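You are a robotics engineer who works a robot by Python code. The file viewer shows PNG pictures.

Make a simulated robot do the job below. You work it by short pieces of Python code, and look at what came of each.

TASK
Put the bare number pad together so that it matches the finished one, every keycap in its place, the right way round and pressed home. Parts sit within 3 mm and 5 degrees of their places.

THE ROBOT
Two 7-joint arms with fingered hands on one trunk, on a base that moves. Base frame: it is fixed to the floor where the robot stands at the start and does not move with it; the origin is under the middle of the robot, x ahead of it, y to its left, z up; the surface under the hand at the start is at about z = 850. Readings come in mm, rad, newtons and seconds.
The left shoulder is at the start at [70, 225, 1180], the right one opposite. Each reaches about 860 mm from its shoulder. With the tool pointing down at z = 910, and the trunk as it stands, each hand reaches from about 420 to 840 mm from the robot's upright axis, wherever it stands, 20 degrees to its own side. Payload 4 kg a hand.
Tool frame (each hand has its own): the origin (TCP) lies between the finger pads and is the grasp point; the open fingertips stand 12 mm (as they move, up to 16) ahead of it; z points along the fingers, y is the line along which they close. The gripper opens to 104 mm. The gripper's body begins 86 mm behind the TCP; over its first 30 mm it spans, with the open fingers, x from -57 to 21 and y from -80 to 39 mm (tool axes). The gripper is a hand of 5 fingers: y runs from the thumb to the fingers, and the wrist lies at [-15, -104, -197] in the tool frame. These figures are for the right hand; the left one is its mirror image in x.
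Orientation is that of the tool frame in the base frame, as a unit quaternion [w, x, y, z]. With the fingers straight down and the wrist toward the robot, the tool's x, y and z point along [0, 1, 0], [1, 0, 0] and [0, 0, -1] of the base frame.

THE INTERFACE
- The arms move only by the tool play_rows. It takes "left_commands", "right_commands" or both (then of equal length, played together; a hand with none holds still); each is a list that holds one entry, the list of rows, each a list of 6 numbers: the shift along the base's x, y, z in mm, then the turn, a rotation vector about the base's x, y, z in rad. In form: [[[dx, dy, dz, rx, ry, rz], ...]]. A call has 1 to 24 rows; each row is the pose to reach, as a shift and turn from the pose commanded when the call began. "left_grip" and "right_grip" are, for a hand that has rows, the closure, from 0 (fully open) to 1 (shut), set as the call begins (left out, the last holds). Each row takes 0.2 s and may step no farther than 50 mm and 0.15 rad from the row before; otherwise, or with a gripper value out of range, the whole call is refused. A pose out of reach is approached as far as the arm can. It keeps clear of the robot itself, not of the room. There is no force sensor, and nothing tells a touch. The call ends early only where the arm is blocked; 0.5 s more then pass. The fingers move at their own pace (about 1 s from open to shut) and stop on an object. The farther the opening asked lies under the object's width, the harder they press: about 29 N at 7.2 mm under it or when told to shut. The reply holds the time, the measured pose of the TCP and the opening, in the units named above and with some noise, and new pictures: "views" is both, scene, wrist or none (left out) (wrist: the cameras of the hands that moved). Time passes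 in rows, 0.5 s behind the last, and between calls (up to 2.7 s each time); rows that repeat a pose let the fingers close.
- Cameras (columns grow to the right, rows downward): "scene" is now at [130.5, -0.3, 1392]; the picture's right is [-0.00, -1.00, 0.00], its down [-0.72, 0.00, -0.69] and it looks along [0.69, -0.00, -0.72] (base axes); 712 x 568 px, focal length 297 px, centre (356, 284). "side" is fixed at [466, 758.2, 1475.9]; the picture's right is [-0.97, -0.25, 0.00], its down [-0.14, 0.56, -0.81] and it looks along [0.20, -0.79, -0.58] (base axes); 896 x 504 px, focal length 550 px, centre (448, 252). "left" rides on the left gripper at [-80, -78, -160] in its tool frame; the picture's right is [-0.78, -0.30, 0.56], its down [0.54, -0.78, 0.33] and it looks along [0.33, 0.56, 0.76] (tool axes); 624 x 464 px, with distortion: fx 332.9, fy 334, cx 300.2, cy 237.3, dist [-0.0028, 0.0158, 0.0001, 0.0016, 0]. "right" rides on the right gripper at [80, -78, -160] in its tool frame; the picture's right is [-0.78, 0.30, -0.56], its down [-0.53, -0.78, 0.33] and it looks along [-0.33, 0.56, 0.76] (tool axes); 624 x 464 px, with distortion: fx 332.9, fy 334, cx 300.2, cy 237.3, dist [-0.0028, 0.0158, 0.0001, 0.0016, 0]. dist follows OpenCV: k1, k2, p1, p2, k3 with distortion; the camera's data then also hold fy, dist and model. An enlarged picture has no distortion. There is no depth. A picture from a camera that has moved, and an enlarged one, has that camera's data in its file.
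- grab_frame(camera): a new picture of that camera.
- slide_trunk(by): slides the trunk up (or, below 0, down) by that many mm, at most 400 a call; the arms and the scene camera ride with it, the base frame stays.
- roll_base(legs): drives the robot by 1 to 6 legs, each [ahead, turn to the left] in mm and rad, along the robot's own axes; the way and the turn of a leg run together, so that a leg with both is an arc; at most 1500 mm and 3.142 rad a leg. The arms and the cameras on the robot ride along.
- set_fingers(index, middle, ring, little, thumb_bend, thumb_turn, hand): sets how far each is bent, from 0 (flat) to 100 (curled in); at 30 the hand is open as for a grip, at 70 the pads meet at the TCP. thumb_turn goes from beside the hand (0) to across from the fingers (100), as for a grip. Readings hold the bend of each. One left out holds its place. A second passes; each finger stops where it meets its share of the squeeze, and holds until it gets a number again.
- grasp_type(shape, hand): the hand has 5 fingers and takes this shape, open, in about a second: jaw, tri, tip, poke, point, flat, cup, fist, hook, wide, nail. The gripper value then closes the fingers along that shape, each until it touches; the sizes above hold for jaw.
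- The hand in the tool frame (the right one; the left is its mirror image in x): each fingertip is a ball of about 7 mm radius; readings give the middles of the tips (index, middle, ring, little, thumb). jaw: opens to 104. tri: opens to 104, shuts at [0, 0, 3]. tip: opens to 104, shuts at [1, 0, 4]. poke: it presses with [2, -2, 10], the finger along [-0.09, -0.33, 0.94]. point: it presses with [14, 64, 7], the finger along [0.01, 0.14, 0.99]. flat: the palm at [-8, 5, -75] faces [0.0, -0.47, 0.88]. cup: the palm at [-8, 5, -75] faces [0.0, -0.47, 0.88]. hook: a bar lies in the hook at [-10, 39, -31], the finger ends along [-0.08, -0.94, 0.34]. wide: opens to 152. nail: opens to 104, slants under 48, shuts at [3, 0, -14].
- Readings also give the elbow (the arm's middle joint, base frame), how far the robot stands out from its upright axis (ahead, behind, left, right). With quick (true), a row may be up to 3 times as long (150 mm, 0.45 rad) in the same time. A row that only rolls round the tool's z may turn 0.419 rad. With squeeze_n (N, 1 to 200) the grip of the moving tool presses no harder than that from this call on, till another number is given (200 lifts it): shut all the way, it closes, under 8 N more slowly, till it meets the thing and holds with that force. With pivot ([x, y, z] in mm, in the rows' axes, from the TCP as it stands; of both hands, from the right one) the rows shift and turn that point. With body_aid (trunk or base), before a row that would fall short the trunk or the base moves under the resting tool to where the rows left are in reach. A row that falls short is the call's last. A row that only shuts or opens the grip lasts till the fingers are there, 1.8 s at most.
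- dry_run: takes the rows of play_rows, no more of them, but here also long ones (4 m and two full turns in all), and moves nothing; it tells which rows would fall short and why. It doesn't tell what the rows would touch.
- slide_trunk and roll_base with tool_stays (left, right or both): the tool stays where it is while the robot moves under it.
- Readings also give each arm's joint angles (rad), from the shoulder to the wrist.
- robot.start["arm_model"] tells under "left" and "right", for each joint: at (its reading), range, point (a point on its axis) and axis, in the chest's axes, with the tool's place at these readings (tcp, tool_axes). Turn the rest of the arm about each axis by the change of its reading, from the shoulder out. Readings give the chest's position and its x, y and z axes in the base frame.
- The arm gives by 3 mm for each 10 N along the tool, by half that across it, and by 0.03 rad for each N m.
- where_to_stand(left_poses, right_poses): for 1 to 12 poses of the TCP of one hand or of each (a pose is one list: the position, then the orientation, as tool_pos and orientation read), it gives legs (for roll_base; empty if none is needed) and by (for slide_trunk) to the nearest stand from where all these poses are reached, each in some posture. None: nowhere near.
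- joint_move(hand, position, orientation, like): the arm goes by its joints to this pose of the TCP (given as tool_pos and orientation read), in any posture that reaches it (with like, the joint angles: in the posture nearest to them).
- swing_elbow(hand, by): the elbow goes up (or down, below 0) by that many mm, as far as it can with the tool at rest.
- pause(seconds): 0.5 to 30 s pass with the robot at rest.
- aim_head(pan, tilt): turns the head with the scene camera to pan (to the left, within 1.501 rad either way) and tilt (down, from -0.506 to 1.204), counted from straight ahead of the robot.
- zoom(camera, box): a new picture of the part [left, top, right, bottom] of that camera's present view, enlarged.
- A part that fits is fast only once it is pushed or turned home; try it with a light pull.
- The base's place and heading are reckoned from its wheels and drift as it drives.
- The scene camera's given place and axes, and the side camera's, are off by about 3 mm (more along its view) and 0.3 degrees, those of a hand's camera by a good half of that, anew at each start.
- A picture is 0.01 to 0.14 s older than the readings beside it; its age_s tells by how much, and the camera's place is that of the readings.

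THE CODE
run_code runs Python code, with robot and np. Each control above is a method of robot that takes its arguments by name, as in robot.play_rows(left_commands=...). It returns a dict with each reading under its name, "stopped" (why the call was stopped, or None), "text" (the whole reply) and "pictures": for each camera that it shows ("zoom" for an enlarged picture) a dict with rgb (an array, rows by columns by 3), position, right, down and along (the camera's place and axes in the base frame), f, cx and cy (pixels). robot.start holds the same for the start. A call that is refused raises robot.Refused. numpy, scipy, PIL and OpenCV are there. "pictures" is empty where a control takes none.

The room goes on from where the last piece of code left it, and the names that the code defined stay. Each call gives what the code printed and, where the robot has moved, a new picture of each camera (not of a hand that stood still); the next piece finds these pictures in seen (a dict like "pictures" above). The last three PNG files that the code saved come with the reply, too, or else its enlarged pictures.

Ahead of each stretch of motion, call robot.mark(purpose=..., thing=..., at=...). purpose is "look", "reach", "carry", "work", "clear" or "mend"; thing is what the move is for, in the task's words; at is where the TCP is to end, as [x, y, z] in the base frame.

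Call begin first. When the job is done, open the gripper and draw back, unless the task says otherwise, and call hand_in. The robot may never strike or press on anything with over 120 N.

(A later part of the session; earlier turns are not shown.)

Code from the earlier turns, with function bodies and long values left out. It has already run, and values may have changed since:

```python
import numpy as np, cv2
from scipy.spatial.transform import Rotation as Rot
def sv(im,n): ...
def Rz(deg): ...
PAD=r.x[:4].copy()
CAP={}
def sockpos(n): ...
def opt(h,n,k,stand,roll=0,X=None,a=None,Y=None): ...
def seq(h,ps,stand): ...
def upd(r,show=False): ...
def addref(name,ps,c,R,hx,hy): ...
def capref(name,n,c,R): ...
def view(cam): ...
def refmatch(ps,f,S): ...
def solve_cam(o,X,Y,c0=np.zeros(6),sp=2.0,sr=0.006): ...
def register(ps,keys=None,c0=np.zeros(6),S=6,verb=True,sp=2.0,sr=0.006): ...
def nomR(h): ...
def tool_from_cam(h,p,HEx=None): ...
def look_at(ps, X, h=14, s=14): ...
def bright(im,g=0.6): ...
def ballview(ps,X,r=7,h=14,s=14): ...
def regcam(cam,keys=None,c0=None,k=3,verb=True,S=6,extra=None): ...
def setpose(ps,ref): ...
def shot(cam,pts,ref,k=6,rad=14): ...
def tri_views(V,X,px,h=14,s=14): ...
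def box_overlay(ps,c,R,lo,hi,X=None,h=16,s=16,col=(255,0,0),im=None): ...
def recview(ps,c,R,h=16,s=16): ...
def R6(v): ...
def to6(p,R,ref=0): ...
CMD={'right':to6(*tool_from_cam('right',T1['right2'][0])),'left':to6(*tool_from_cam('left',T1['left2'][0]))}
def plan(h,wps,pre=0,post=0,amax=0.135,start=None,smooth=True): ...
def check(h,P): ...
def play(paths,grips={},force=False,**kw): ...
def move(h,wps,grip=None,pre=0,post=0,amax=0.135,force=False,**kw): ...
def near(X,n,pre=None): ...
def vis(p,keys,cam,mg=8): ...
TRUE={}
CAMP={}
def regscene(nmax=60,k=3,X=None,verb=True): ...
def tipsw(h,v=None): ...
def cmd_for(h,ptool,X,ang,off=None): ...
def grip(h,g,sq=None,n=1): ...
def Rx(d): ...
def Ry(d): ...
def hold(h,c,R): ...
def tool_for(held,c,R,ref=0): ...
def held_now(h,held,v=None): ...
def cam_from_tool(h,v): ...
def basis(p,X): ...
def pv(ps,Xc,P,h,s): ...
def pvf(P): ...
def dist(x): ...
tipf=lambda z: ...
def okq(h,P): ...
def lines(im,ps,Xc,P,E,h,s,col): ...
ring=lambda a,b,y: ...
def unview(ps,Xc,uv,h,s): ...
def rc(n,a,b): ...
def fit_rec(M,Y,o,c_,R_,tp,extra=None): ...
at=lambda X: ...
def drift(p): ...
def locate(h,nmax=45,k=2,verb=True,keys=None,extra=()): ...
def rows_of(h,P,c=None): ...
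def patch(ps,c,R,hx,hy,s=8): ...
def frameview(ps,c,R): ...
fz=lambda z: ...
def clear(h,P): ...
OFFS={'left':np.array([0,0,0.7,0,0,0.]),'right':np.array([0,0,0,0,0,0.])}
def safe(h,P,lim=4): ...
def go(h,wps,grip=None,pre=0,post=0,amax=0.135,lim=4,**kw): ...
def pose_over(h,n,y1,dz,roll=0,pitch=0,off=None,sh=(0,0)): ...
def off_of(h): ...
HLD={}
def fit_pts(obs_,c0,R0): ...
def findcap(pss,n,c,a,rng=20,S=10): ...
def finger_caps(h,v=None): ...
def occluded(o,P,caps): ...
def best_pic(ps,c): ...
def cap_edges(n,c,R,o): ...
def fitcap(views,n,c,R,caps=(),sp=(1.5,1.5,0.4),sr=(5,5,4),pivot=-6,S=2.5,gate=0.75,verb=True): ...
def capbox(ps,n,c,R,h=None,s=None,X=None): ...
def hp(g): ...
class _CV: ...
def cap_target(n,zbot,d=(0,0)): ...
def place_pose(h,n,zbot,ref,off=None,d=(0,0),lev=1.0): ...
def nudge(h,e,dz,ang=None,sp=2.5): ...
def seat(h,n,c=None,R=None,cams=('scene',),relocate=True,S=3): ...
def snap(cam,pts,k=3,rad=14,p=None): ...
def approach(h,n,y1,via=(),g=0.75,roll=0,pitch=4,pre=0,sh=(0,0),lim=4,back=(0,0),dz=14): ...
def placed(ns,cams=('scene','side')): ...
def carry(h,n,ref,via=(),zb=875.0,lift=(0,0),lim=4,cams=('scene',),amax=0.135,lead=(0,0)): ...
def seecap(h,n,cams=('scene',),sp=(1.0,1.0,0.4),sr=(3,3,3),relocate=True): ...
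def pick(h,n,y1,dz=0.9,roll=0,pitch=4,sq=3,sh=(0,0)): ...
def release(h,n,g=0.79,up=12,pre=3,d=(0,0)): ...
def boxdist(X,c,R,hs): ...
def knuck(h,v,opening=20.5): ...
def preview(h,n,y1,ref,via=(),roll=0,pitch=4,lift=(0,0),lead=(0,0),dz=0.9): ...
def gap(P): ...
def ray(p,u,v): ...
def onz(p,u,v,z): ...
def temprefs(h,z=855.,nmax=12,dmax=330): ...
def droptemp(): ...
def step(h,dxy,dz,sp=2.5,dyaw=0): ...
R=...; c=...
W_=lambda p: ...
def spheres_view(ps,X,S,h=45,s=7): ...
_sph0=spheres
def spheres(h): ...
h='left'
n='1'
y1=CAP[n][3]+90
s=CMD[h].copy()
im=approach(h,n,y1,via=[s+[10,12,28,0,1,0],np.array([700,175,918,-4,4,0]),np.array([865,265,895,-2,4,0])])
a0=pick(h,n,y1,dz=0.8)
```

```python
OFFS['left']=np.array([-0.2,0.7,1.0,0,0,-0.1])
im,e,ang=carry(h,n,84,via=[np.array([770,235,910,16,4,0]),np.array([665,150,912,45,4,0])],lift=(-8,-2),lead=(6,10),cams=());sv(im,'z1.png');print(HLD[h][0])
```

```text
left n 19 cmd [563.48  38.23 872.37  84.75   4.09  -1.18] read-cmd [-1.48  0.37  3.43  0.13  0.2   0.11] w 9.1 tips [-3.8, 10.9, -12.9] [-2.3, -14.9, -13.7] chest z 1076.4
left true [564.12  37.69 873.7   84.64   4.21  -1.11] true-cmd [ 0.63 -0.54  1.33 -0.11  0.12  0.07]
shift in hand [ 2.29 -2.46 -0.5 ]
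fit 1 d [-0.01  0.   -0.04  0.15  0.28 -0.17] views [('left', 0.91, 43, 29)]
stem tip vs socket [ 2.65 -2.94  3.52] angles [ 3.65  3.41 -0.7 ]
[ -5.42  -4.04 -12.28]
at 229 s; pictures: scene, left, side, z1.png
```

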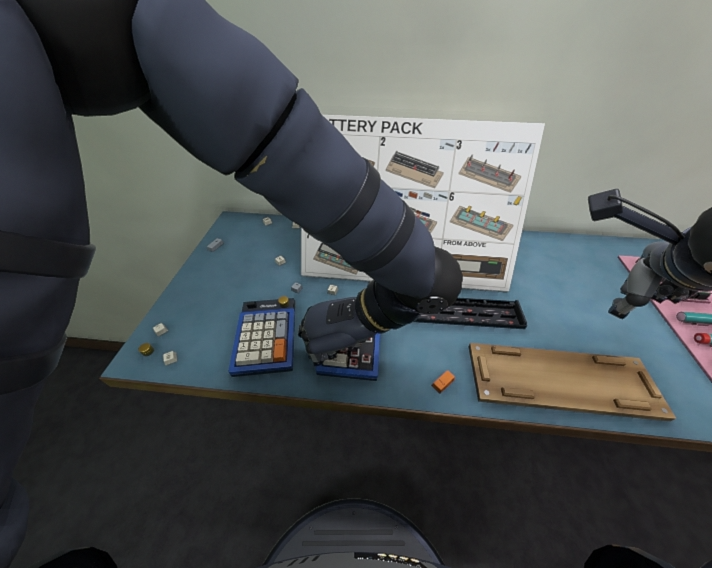

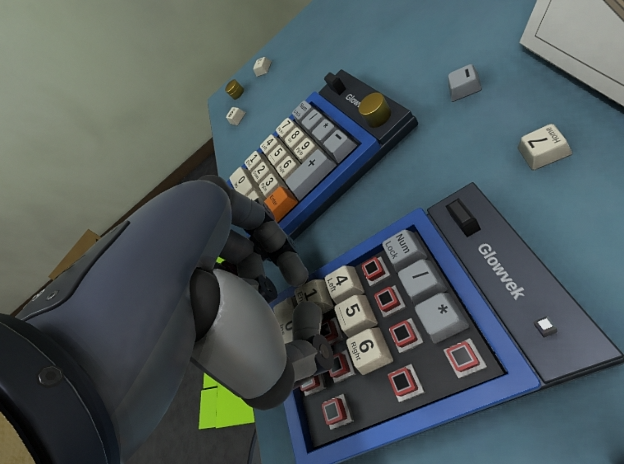

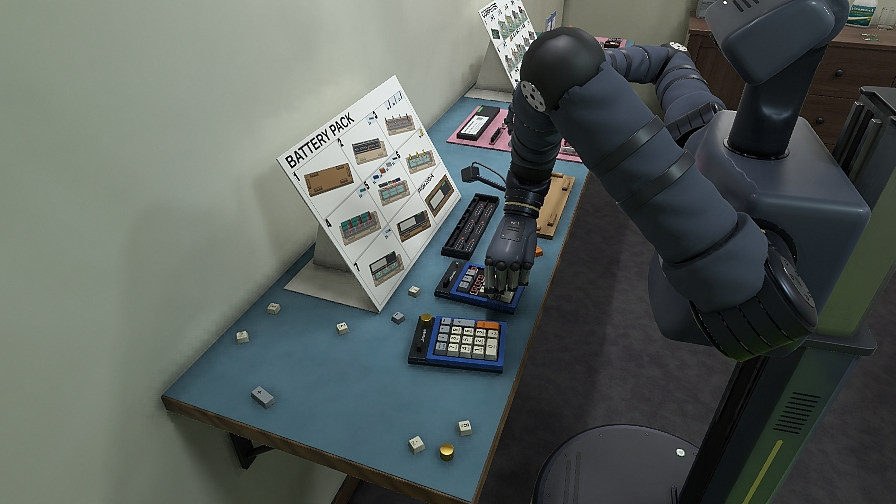

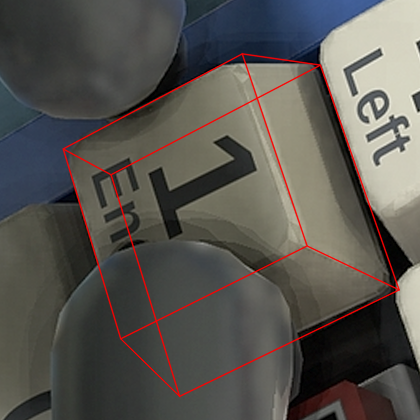

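```python
c0,R0=held_now(h,HLD[h]);o=np.array(CAMP[h][0]['position']);u=(c0-o)/abs((c0-o)[2]);Rp=Rz(PAD[3])
ps=shot(h,[c0+u*3],CAMP[h][0],5,18);regscene(30,verb=False);pc=shot('scene',[c0+u*3],CAMP['scene'][0],6,18);pd_=shot('side',[c0+u*3],CAMP['side'][0],6,18);res=[]
for dz in (1,3,5,7):
    out=fitcap({h:ps},n,c0+u*dz,Rp,finger_caps(h),(3,3,6),(6,6,5),S=3,gate=0.7,verb=True)
    c,R=out;print(dz,'stem',Rp.T@(c+R@[0,0,-11]-sockpos(n)),np.degrees(Rot.from_matrix(Rp.T@R).as_rotvec()),'held',hold(h,c,R)[0]);res.append((c,R))
c,R=res[1]
sv(np.hstack([capbox(p,n,c,R) for p in (ps,pc,pd_)]+[bright(look_at(ps,c,15,14)[0])]),'z1.png')
```

```text
fit 1 d [-0.29  0.41  0.    3.72  2.62 -0.51] views [('left', 0.78, 45, 36)]
1 stem [ 2.29 -2.33  2.49] [ 3.72  2.62 -0.51] held [ -4.9   -3.51 -11.23]
fit 1 d [-0.19  0.25 -0.01  1.36  1.15 -0.38] views [('left', 0.75, 46, 34)]
3 stem [ 1.52 -1.53  0.47] [ 1.36  1.15 -0.38] held [-3.83 -2.39 -9.17]
fit 1 d [ 0.    0.04  0.18  0.52  0.39 -0.31] views [('left', 0.71, 43, 27)]
5 stem [ 0.78 -0.65 -1.35] [ 0.52  0.39 -0.31] held [-2.92 -1.48 -7.3 ]
no view of 1
Traceback (most recent call last):
  File "code131", line 5, in <module>
    c,R=out;print(dz,'stem',Rp.T@(c+R@[0,0,-11]-sockpos(n)),np.degrees(Rot.from_matrix(Rp.T@R).as_rotvec()),'held',hold(h,c,R)[0]);res.append((c,R))
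    ^^^
TypeError: cannot unpack non-iterable NoneType object
at 229 s; pictures: 1736_zoom.png, 1738_zoom.png, 1740_zoom.png
```

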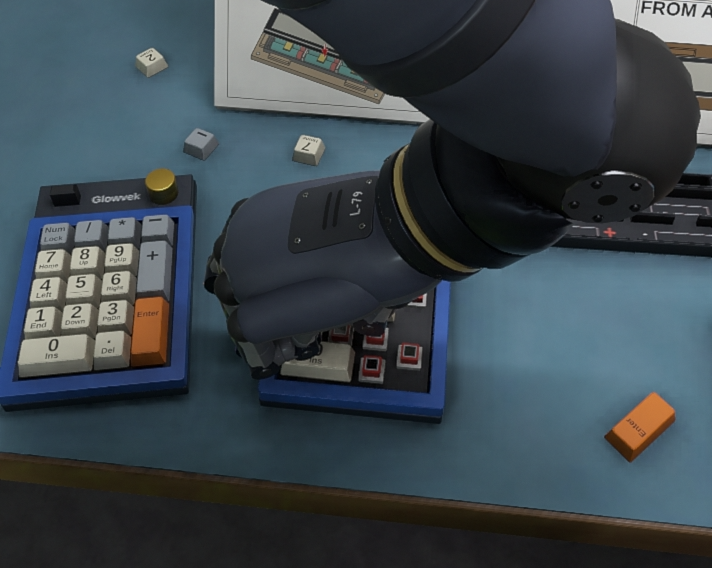

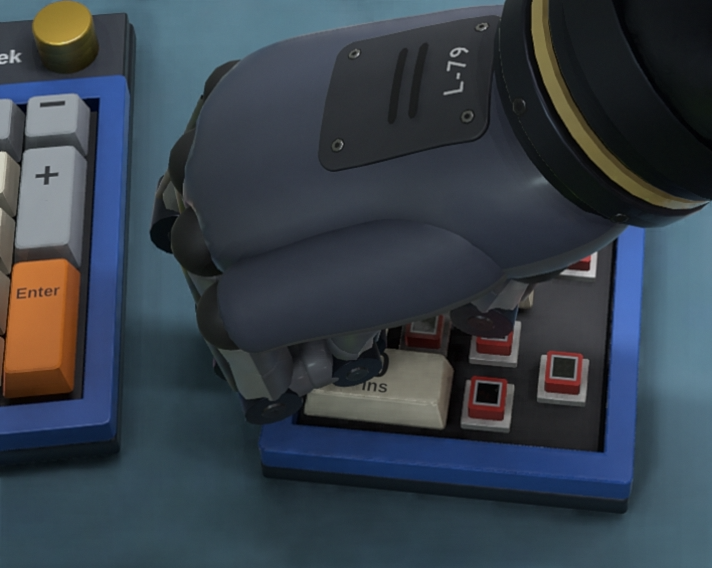

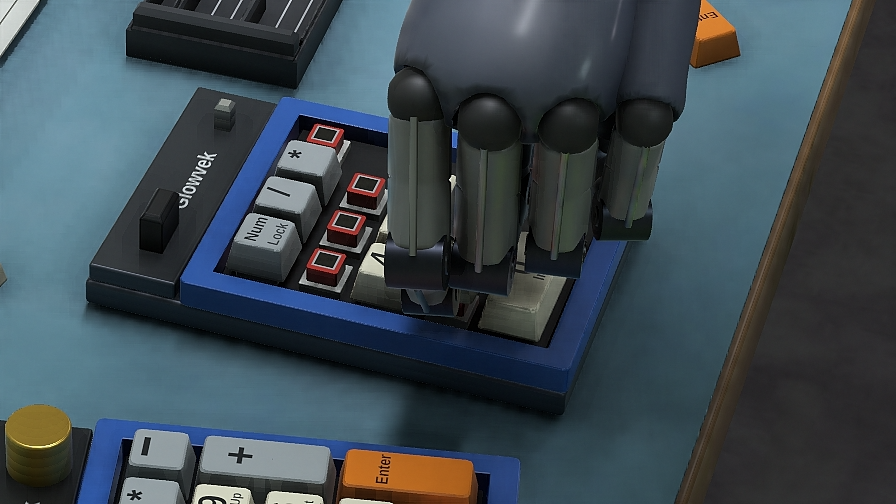

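```python
ims=[];ims2=[]
for c,R in res:
    ims.append(capbox(pd_,n,c,Rp));ims2.append(capbox(ps,n,c,Rp))
X=sockpos(n)+[0,0,3];big=bright(look_at(pd_,X,14,15)[0]);big2=bright(look_at(ps,res[1][0],14,15)[0])
sv(np.vstack([np.hstack(ims+[big]),np.hstack(ims2+[big2])]),'z1.png')
T=tipsw(h);print([Rp.T@(t-sockpos(n)) for t in T])
```

```text
[array([ 1.48, 11.19, 16.16]), array([  0.29, -14.61,  15.03])]
at 229 s; pictures: z1.png
```

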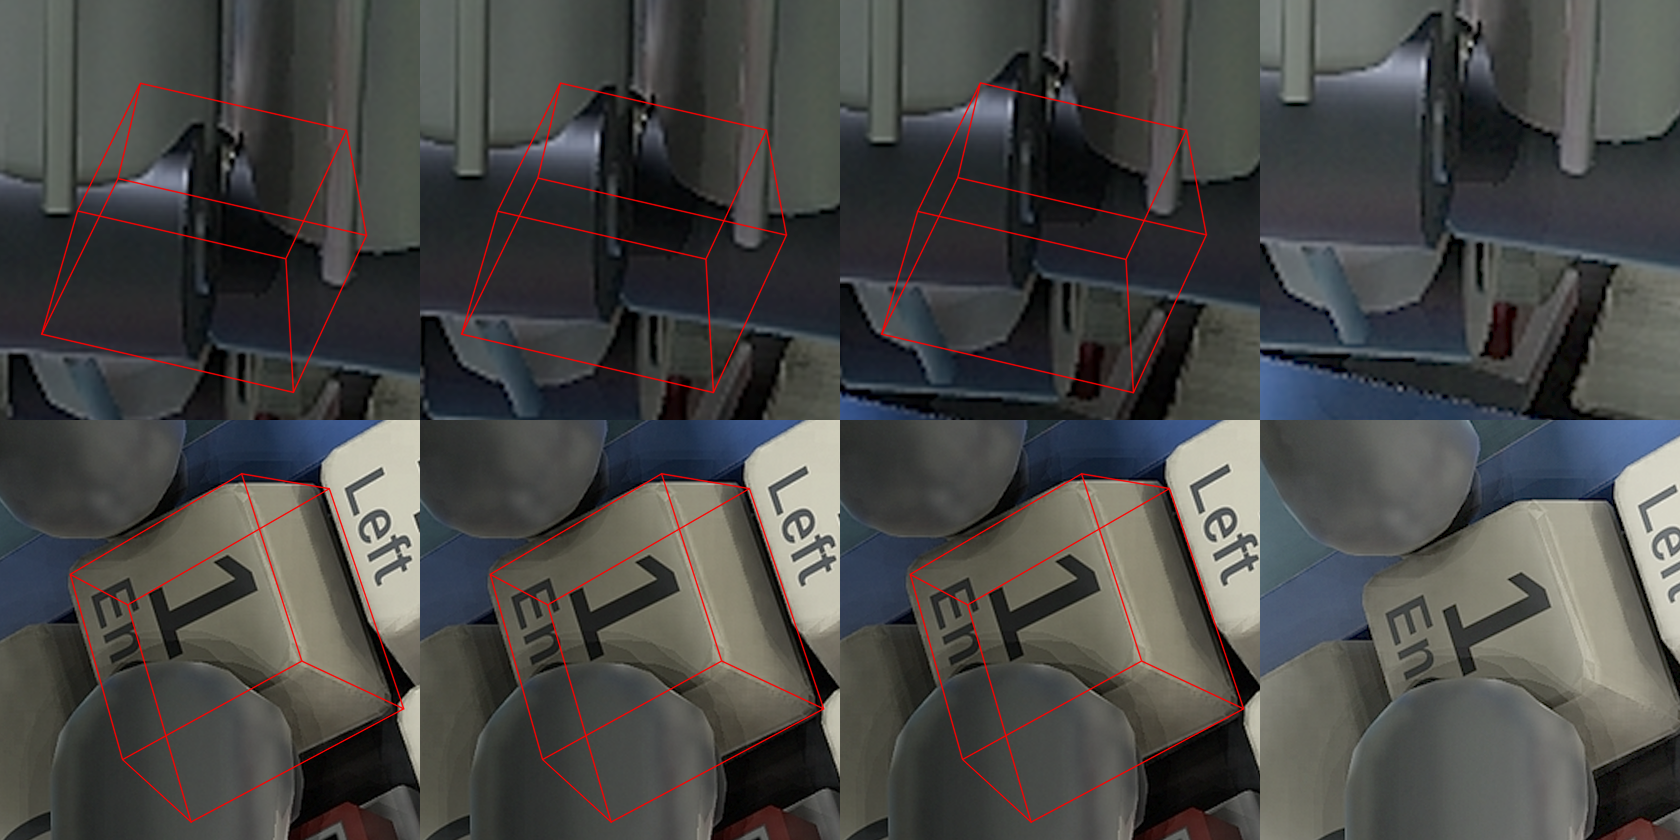

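```python
c,R=res[1];c=c-u*0.2;HLD[h]=hold(h,c,R)
step(h,(-1.15,1.0),0.3,0.9)
im,e,ang=seecap(h,n,cams=('side',));sv(im,'z1.png');print(HLD[h][0])
```

```text
left n 2 cmd [562.45  39.34 872.67  84.75   4.09  -1.18] read-cmd [-2.85  2.26  1.13  0.13  0.2   0.11] w 9.1 tips [-3.8, 10.9, -12.9] [-2.3, -14.9, -13.7] chest z 1076.4
left true [561.97  40.15 873.5   84.59   4.25  -1.12] true-cmd [-0.47  0.81  0.82 -0.15  0.15  0.07]
shift in hand [ 0.03 -0.04  0.01]
fit 1 d [-0.    0.06 -0.    0.69  0.26 -0.12] views [('left', 0.91, 45, 35)]
stem tip vs socket [-1.23  0.91  0.5 ] angles [ 3.37  3.77 -0.65]
[-3.98 -2.54 -9.38]
at 230 s; pictures: scene, side, z1.png
```

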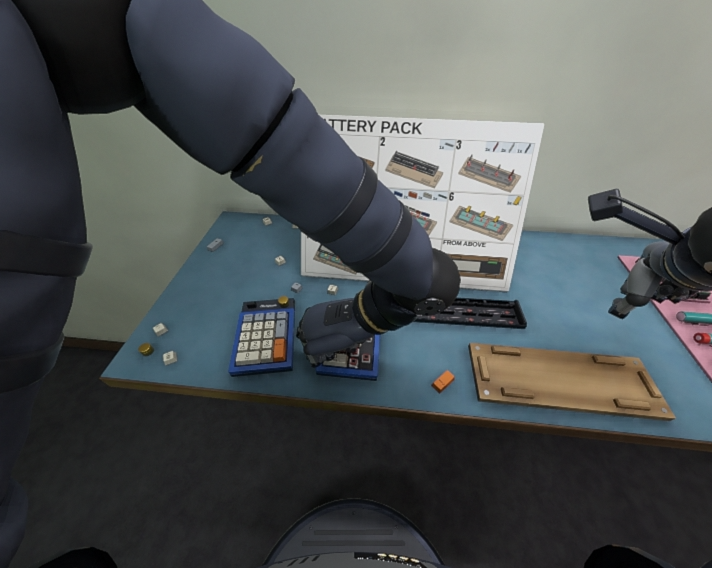

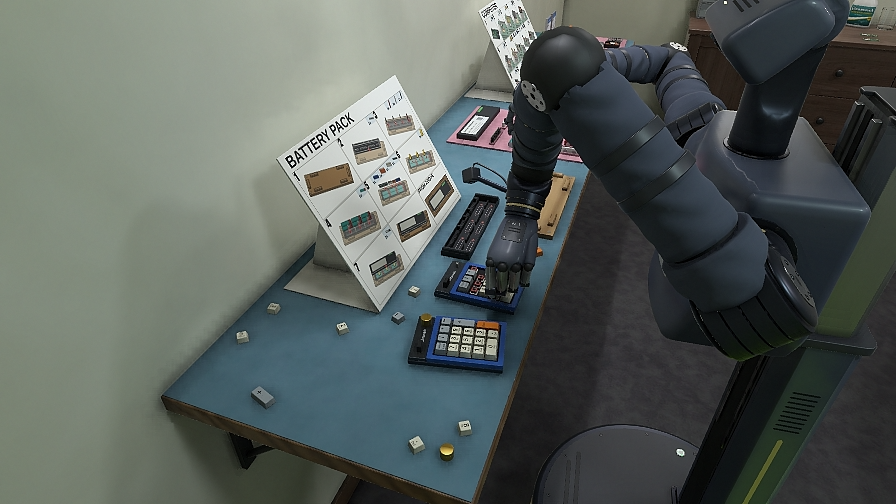

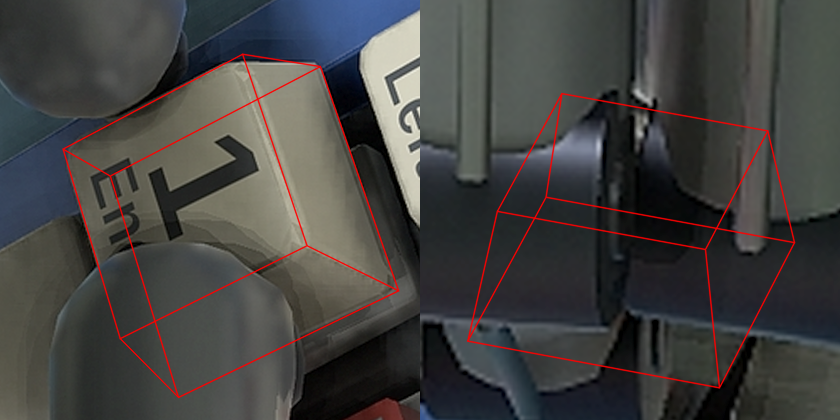

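```python
s=CMD[h].copy();d=Rp@np.array([0.45,-0.3,0]);w=s+[d[0],d[1],0,0,0,0]
move(h,[(w+[0,0,-0.8,0,0,0],2),(w+[0,0,-4.6,0,0,0],1.9)])
im,e,ang=seecap(h,n,cams=('side',));sv(im,'z1.png');print(HLD[h][0])
```

```text
left n 3 cmd [562.86  39.   868.07  84.75   4.09  -1.18] read-cmd [-2.66  3.3   4.43  0.13  0.21 -0.  ] w 9.4 tips [-4.3, 11.3, -14.3] [-2.3, -14.9, -13.7] chest z 1075.6
left true [562.67  40.52 870.77  84.64   4.27  -1.16] true-cmd [-0.2   1.52  2.7  -0.1   0.18  0.02]
shift in hand [-0.54  0.11 -0.01]
fit 1 d [ 0.01  0.01 -0.01  0.03 -0.26  0.08] views [('left', 0.93, 37, 24)]
stem tip vs socket [-0.68  1.48 -2.21] angles [3.46 1.34 0.28]
[-3.42 -2.41 -9.41]
at 230 s; pictures: scene, side, z1.png
```

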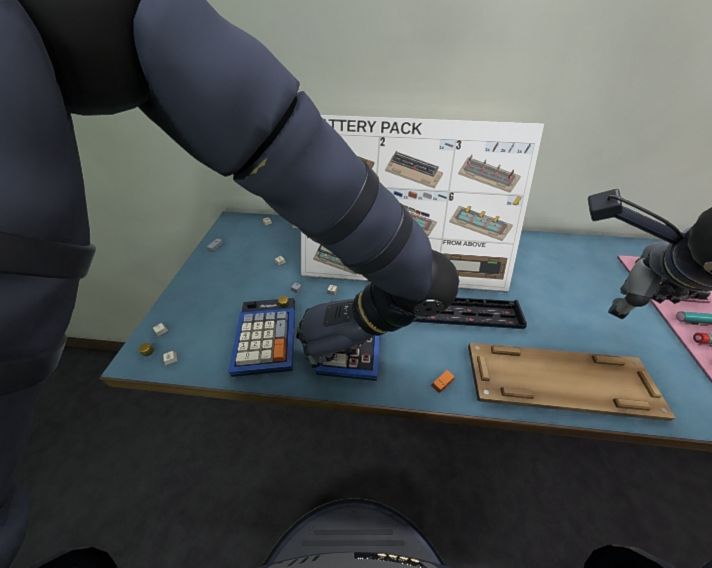

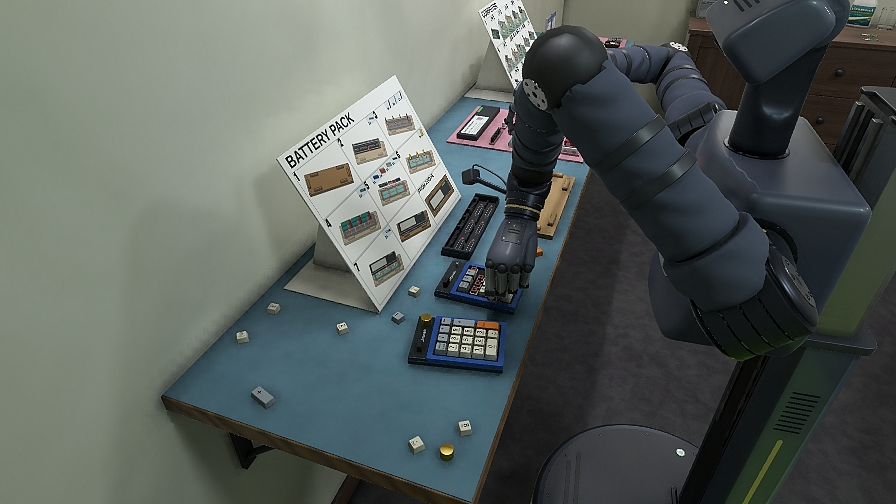

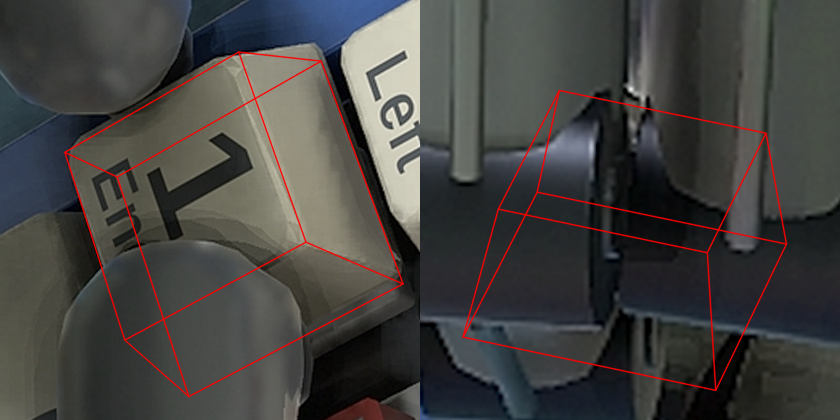

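```python
def multifit(h,n,c0,views,tilts=((0,0),(8,0),(-8,0),(0,8),(0,-8),(14,0)),dzs=(0,),sp=(1.5,1.5,0.5)):
    Rp=Rz(PAD[3]);o=np.array(CAMP[h][0]['position']);u=(c0-o)/abs((c0-o)[2]);res=[]
    for dz in dzs:
        for t in tilts:
            R=Rp@Rot.from_rotvec(np.radians([*t,0])).as_matrix();out=fitcap(views,n,c0+u*dz,R,finger_caps(h),sp,(8,8,5),pivot=0,S=3,gate=0.65)
            if out is None: continue
            c,R=out;print('   ',dz,t,'top',Rp.T@(c-sockpos(n)),'stem',Rp.T@(c+R@[0,0,-11]-sockpos(n)),np.degrees(Rot.from_matrix(Rp.T@R).as_rotvec()));res.append(out)
    return res
c0,R0=held_now(h,HLD[h]);ps=shot(h,[c0],CAMP[h][0],5,18);pd_=shot('side',[c0],CAMP['side'][0],6,18)
res=multifit(h,n,c0,{h:ps},tilts=((8,0),(14,0)),dzs=(0,-1.5))
sv(np.vstack([np.hstack([capbox(p,n,*r_) for r_ in res]) for p in (ps,pd_)]),'z1.png');print([Rp.T@(t-sockpos(n)) for t in tipsw(h)])
```

```text
fit 1 d [-0.06 -0.02  0.02  0.72 -1.8  -0.84] views [('left', 0.94, 43, 30)]
    0 (8, 0) top [-0.48  0.8   8.78] stem [-0.13  2.46 -2.09] [ 8.71 -1.74 -0.96]
fit 1 d [-0.04 -0.04  0.06 -4.8  -2.45 -0.77] views [('left', 0.88, 43, 30)]
    0 (14, 0) top [-0.46  0.77  8.82] stem [ 0.01  2.52 -2.03] [ 9.2  -2.34 -1.06]
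fit 1 d [ 0.01 -0.02  0.01  0.2  -5.84 -0.56] views [('left', 0.92, 46, 20)]
    -1.5 (8, 0) top [ 0.34 -0.08 10.27] stem [ 1.45  1.47 -0.56] [ 8.19 -5.79 -0.97]
fit 1 d [ 0.02 -0.07  0.   -3.75 -5.19 -0.46] views [('left', 0.85, 46, 24)]
    -1.5 (14, 0) top [ 0.34 -0.13 10.25] stem [ 1.34  1.81 -0.53] [10.24 -5.1  -1.09]
[array([ 0.19, 14.14, 14.68]), array([ -1.47, -11.96,  12.09])]
at 230 s; pictures: z1.png
```

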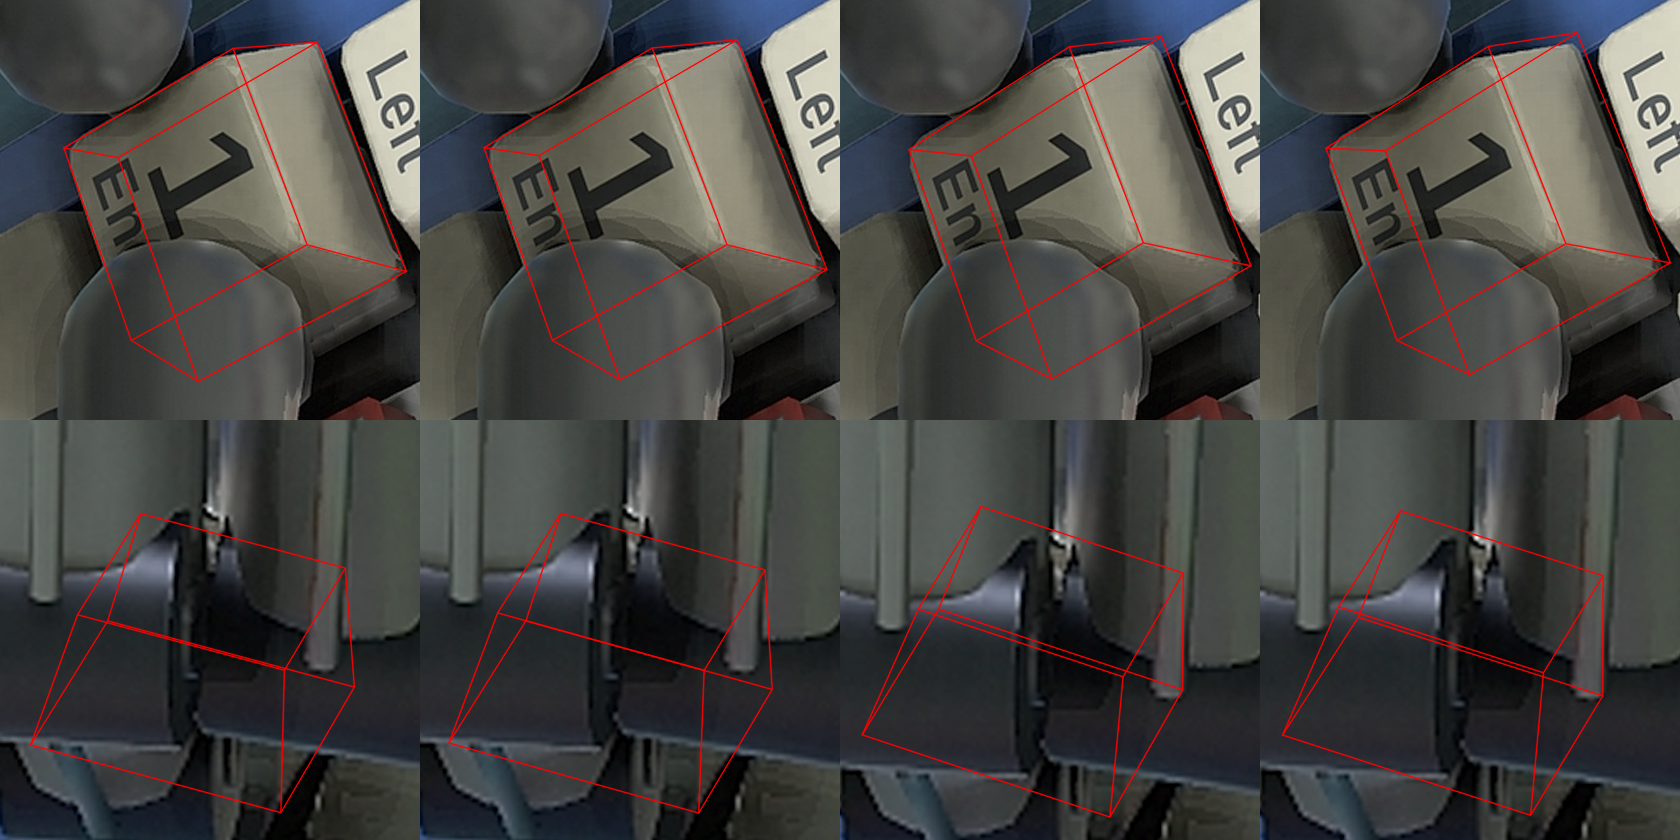

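```python
HLD[h]=hold(h,*res[0]);robot.mark(purpose='mend',thing='keycap 1',at=[563,38,872])
s=CMD[h].copy();d=Rp@np.array([0.1,-0.7,0]);w=s+[d[0],d[1],4.2,0,0,0]
move(h,[(s+[0,0,3.2,0,0,0],3.3),(w,2)])
im,e,ang=seecap(h,n,cams=('side',),sr=(7,7,4));sv(im,'z1.png');print(HLD[h][0],[Rp.T@(t-sockpos(n)) for t in tipsw(h)])
```

```text
left n 2 cmd [562.89  38.29 872.27  84.75   4.09  -1.18] read-cmd [-1.69  2.31  0.73  0.13  0.2   0.11] w 8.8 tips [-3.5, 10.3, -12.7] [-2.8, -14.9, -13.5] chest z 1075.4
left true [563.76  39.09 872.25  84.63   4.21  -1.1 ] true-cmd [ 0.87  0.8  -0.03 -0.11  0.11  0.09]
shift in hand [ 0.47  0.29 -0.01]
fit 1 d [-0.   -0.01 -0.01 -0.32  0.18  0.46] views [('left', 0.87, 37, 31)]
stem tip vs socket [ 1.44  1.36 -0.59] angles [ 8.07 -0.93  0.24]
[-3.86 -2.13 -9.44] [array([ 0.69, 11.96, 14.45]), array([  0.29, -13.23,  13.39])]
at 231 s; pictures: scene, side, z1.png
```

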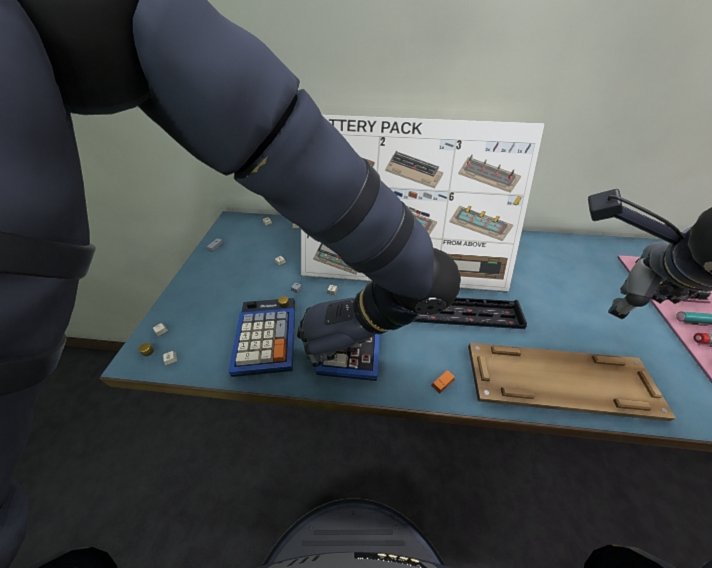

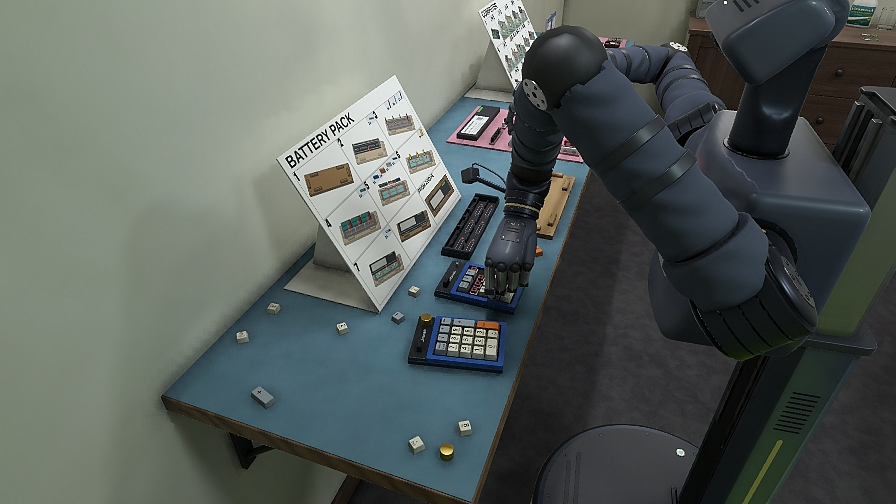

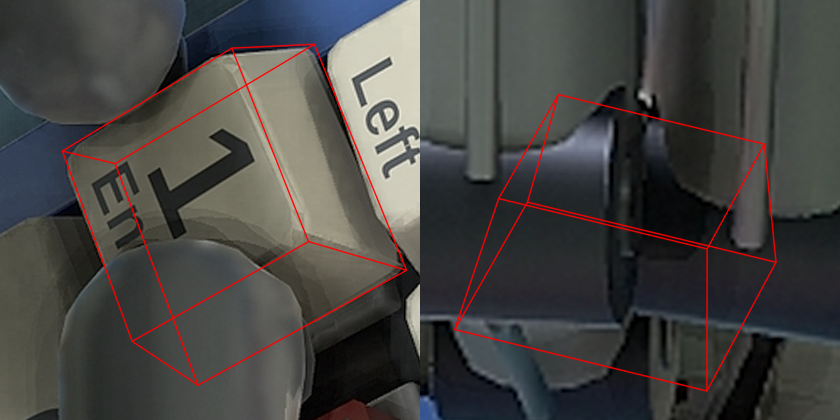

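```python
def aim(h,n,ez,off,lev=1.0,rec=1.7,sp=2,dxy=(0,0)):
    c,R=held_now(h,HLD[h]);v=TRUE[h];Rp=Rz(PAD[3]);tipp=c+R@[0,0,-11+rec]
    Q=Rot.from_rotvec(lev*Rot.from_matrix(Rp@R.T).as_rotvec()).as_matrix();X=sockpos(n)+Rp@[*dxy,0]+[0,0,ez+rec]
    return to6(X+Q@(v[:3]-tipp),Q@R6(v),v[3])-np.array([*off,*off_of(h)[3:]])
w=aim(h,n,-0.3,(0.35,0.8,0.3),lev=0.75);print(w-CMD[h])
move(h,[(w,1.0)],amax=0.05)
im,e,ang=seecap(h,n,cams=('side',),sr=(7,7,4));sv(im,'z1.png');print(HLD[h][0],[Rp.T@(t-sockpos(n)) for t in tipsw(h)])
```

```text
[-0.99 -0.97 -0.13 -0.2  -6.05  0.76]
left n 3 cmd [561.89  37.32 872.15  84.55  -1.95  -0.42] read-cmd [-2.99  1.98  2.25  0.29 -0.21 -0.02] w 8.7 tips [-3.5, 10.3, -12.7] [-2.8, -14.9, -13.5] chest z 1075.3
left true [561.77  38.59 872.67  84.61  -2.06  -0.48] true-cmd [-0.13  1.27  0.52  0.06 -0.1  -0.05]
shift in hand [ 0.19  0.18 -0.01]
fit 1 d [ 0.   -0.05 -0.02 -0.78  0.43  0.74] views [('left', 0.9, 38, 29)]
stem tip vs socket [-0.6   0.45 -0.08] angles [0.52 1.32 2.48]
[-4.09 -1.91 -9.43] [array([-1.12, 12.67, 13.74]), array([ -1.52, -12.5 ,  15.43])]
at 232 s; pictures: scene, left, side, z1.png
```

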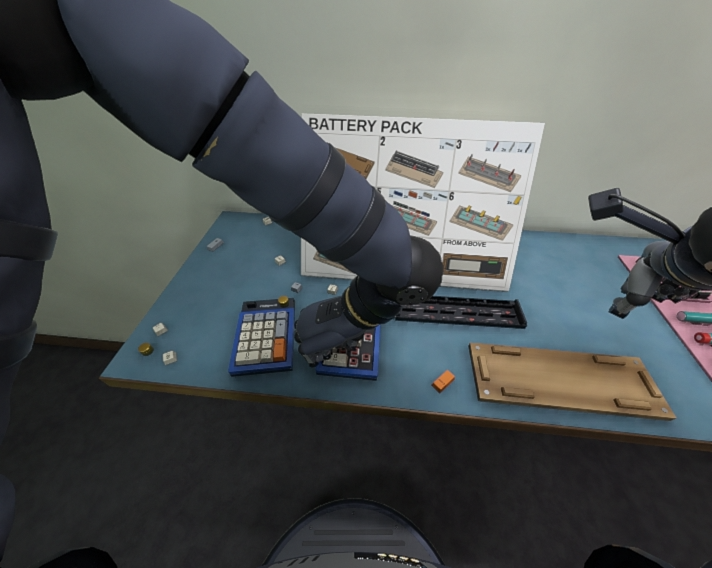

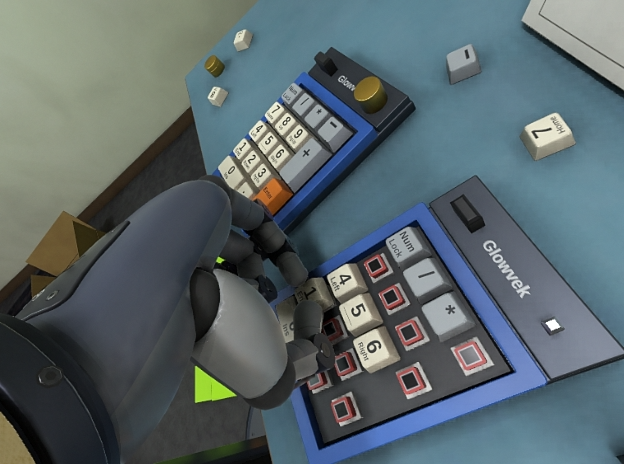

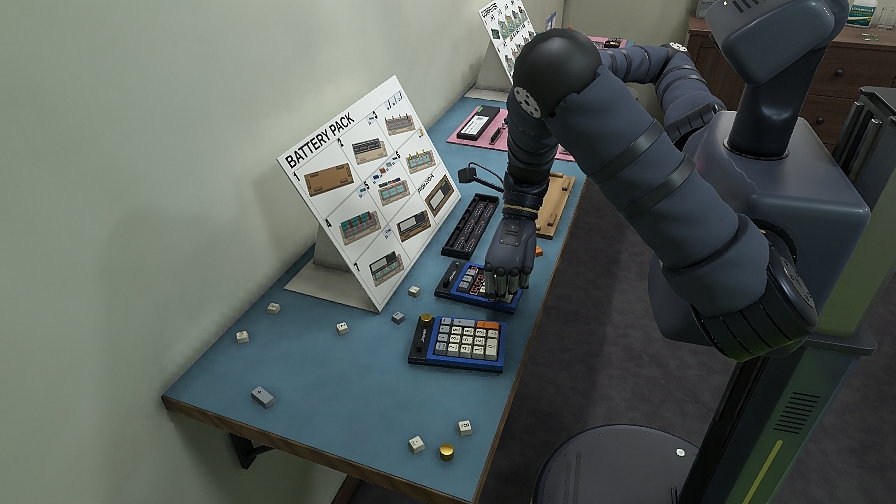

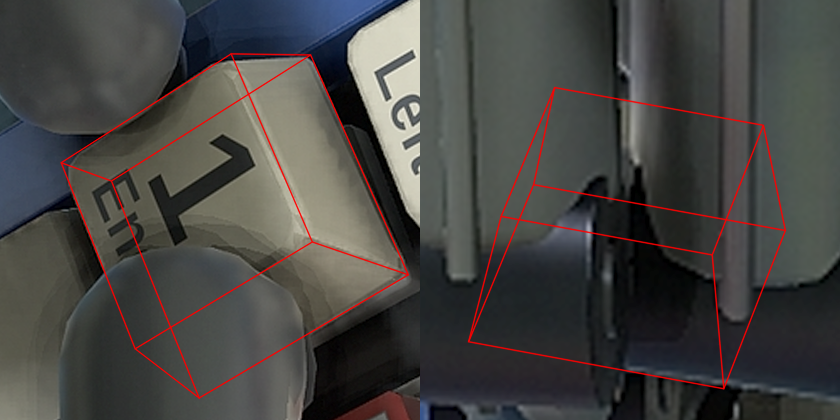

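```python
robot.mark(purpose='carry',thing='keycap 1',at=[562,37,867])
s=CMD[h].copy();d=Rp@np.array([0.3,-0.3,0]);w=s+[d[0],d[1],0,-0.8,0,0]
move(h,[(w+[0,0,-1.2,0,0,0],2),(w+[0,0,-5.2,0,0,0],2.0)])
im,e,ang=seecap(h,n,cams=('side',),sr=(7,7,4));sv(im,'z1.png');print(HLD[h][0],[Rp.T@(t-sockpos(n)) for t in tipsw(h)])
```

```text
left n 3 cmd [562.16  36.99 866.95  83.75  -1.95  -0.42] read-cmd [-0.56  2.01  1.35  0.4  -0.2  -0.15] w 8.7 tips [-3.5, 10.3, -12.7] [-2.8, -15.5, -15.0] chest z 1075.3
left true [562.58  37.95 867.67  83.79  -2.09  -0.5 ] true-cmd [ 0.42  0.96  0.72  0.04 -0.13 -0.08]
shift in hand [ 0.05 -0.17 -0.02]
fit 1 d [-0.    0.01 -0.03 -0.07  0.11  0.12] views [('left', 0.94, 34, 26)]
stem tip vs socket [ 0.23 -0.32 -5.14] angles [0.39 1.73 2.07]
[-4.16 -2.05 -9.36] [array([-0.1 , 12.08,  8.74]), array([ -0.87, -13.62,  11.97])]
at 233 s; pictures: scene, left, side, z1.png
```

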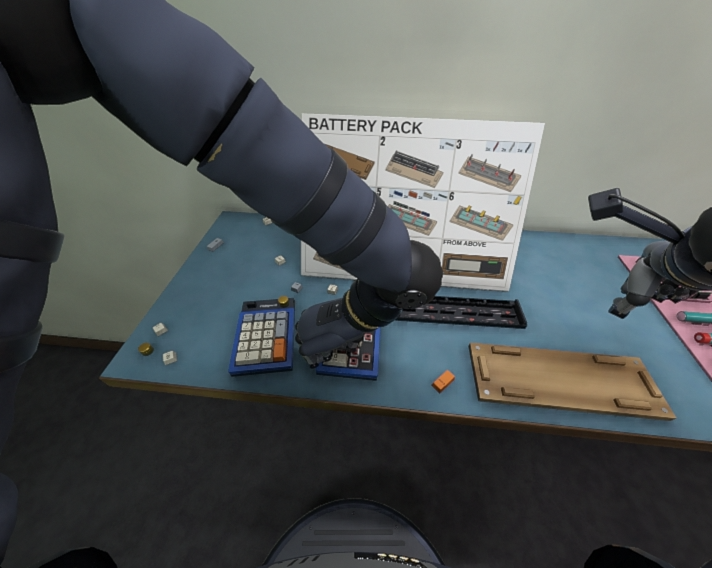

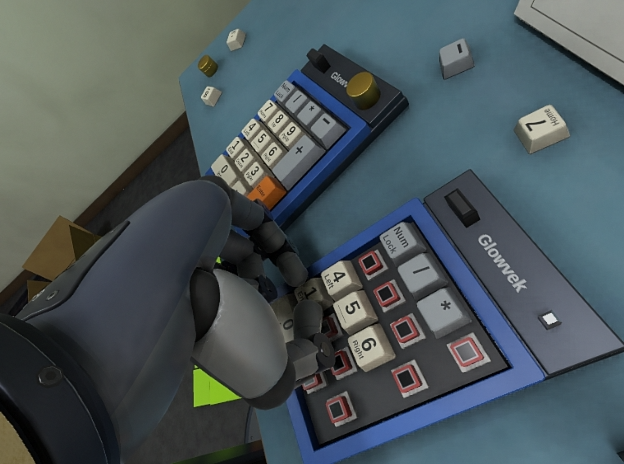

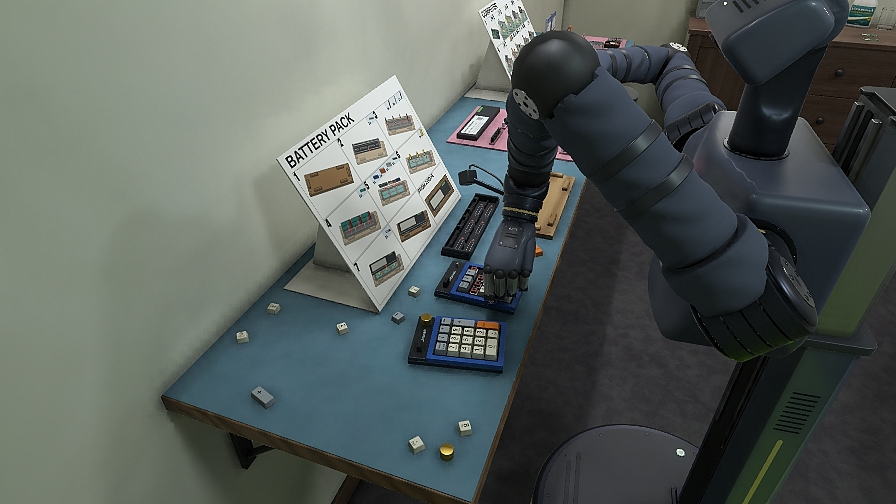

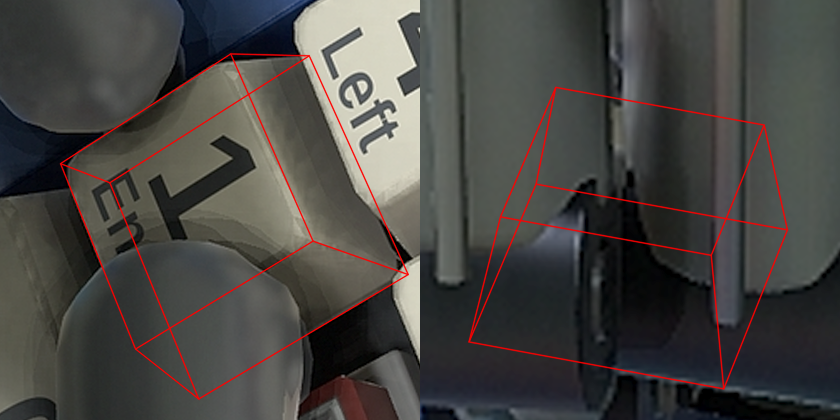

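```python
h='left';n='9';y1=46;roll=-27;s=CMD[h]+[0,0,12,0,0,0]
w=pose_over(h,n,y1,14,roll,4)
via=[s+[5,12,25,-3,2,0],np.array([700,190,925,55,4,-12]),np.array([860,250,900,46,4,-27])]
P=plan(h,[(v,40) for v in via]+[(w+[-12,5,16,0,0,0],40),(w,9)],start=s);print(w,clear(h,P),check(h,P),len(P))
g,w2,P2=preview(h,n,y1,95,via=[np.array([850,250,905,47,4,roll]),np.array([700,170,918,60,4,roll])],roll=roll,lift=(-10,4),lead=(6,10));print(g,w2,clear(h,P2),check(h,np.vstack([P,P2])))
```

```text
[947.77 218.76 858.23  46.     4.   -26.9 ] {'poster': (24, 'cam', 16), 'wall': (5, 'pip', 16), 'table': (-14, 'tknuck', 16)} True 17
DRY 38 [0, 2, 3, 5, 6, 8, 10, 11, 13, 14, 16, 18, 19, 21, 23, 24, 26, 27, 29, 31, 32, 34, 35, 37] left hand would fall short: row 19, 20, 21, 22, 23, 24 (row 19: joint 6, 7 at its end (1 is at the shoulder); short by 17.0 mm and 0.052 rad; another posture of the arm reaches the last pose; with body_aid the robot looks for a place from which the rows are in reach)
[947.57 219.46 846.13  46.     4.   -27.  ] [603.2   -2.55 873.04  95.15   4.   -27.  ] {'poster': (25, 'cam', 0), 'wall': (6, 'pip', 0), 'table': (-16, 'tknuck', 0)} False
at 233 s; pictures: scene, side
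```

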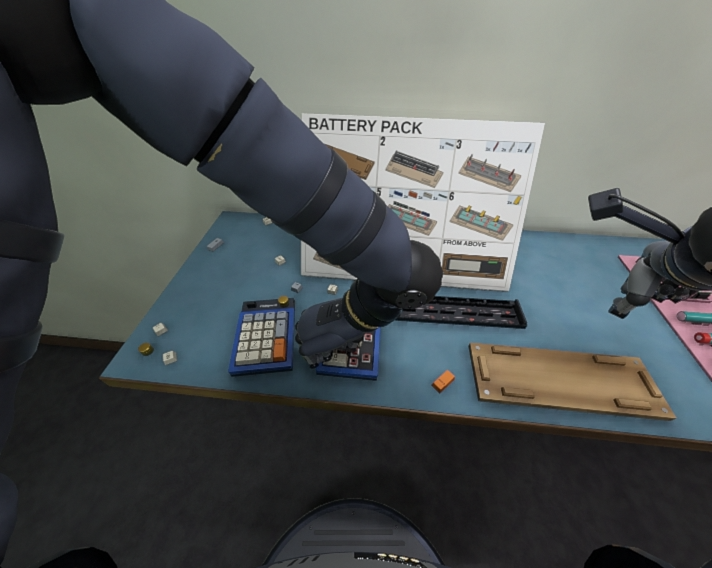

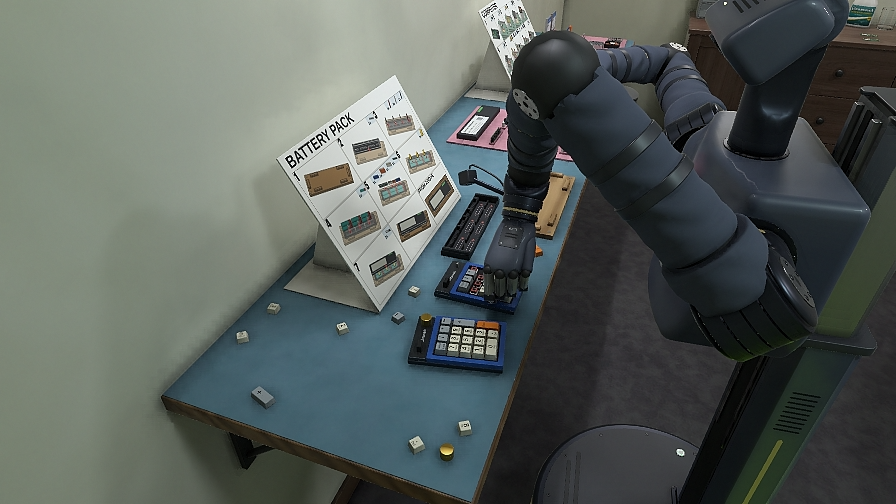

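```python
def quiet(h,P):
    P=np.array(P);idx=np.unique(np.round(np.linspace(0,len(P)-1,min(24,len(P)))).astype(int))
    t=robot.dry_run(**{h+'_commands':[rows_of(h,P[idx])]})['text'];return 'ok' if 'would fall short' not in t else t.split('(row')[1][:75]
for yw in (84,90,95,100):
    for rl in (-5,-12,-20,-27):
        w2=np.array([603,-2.5,866,yw,4,rl]);P2=plan(h,[(np.array([700,170,918,55,4,rl]),42),(w2+[6,10,30,0,0,0],42),(w2,15)],start=np.array([850,250,905,45,4,rl]))
        P1=plan(h,[(np.array([700,190,925,55,4,rl/2]),60),(np.array([930,220,860,45,4,rl]),60)],amax=0.2)
        print(yw,rl,quiet(h,np.vstack([P1,P2])))
```

```text
84 -5 ok
84 -12  19: the arm would meet the robot's body; short by 25.0 mm and 0.07 rad; an
84 -20  17: joint 6, 7 at its end (1 is at the shoulder); short by 15.0 mm and 0.0
84 -27  17: joint 6, 7 at its end (1 is at the shoulder); short by 32.0 mm and 0.0
90 -5  21: the arm would meet the robot's body; short by 10.0 mm and 0.0 rad; ano
90 -12  19: the arm would meet the robot's body; short by 35.0 mm and 0.105 rad; a
90 -20  17: joint 6, 7 at its end (1 is at the shoulder); short by 24.0 mm and 0.0
90 -27  17: joint 6, 7 at its end (1 is at the shoulder); short by 39.0 mm and 0.1
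95 -5  21: the arm would meet the robot's body; short by 13.0 mm and 0.017 rad; a
95 -12  19: the arm would meet the robot's body; short by 10.0 mm and 0.035 rad; a
95 -20  17: joint 6, 7 at its end (1 is at the shoulder); short by 11.0 mm and 0.0
95 -27  17: joint 6, 7 at its end (1 is at the shoulder); short by 26.0 mm and 0.0
100 -5  20: the arm would meet the robot's body; short by 11.0 mm and 0.052 rad; a
100 -12  19: the arm would meet the robot's body; short by 17.0 mm and 0.07 rad; an
100 -20  17: joint 6, 7 at its end (1 is at the shoulder); short by 17.0 mm and 0.0
100 -27  17: joint 6, 7 at its end (1 is at the shoulder); short by 30.0 mm and 0.1
at 233 s; pictures: scene, side
```

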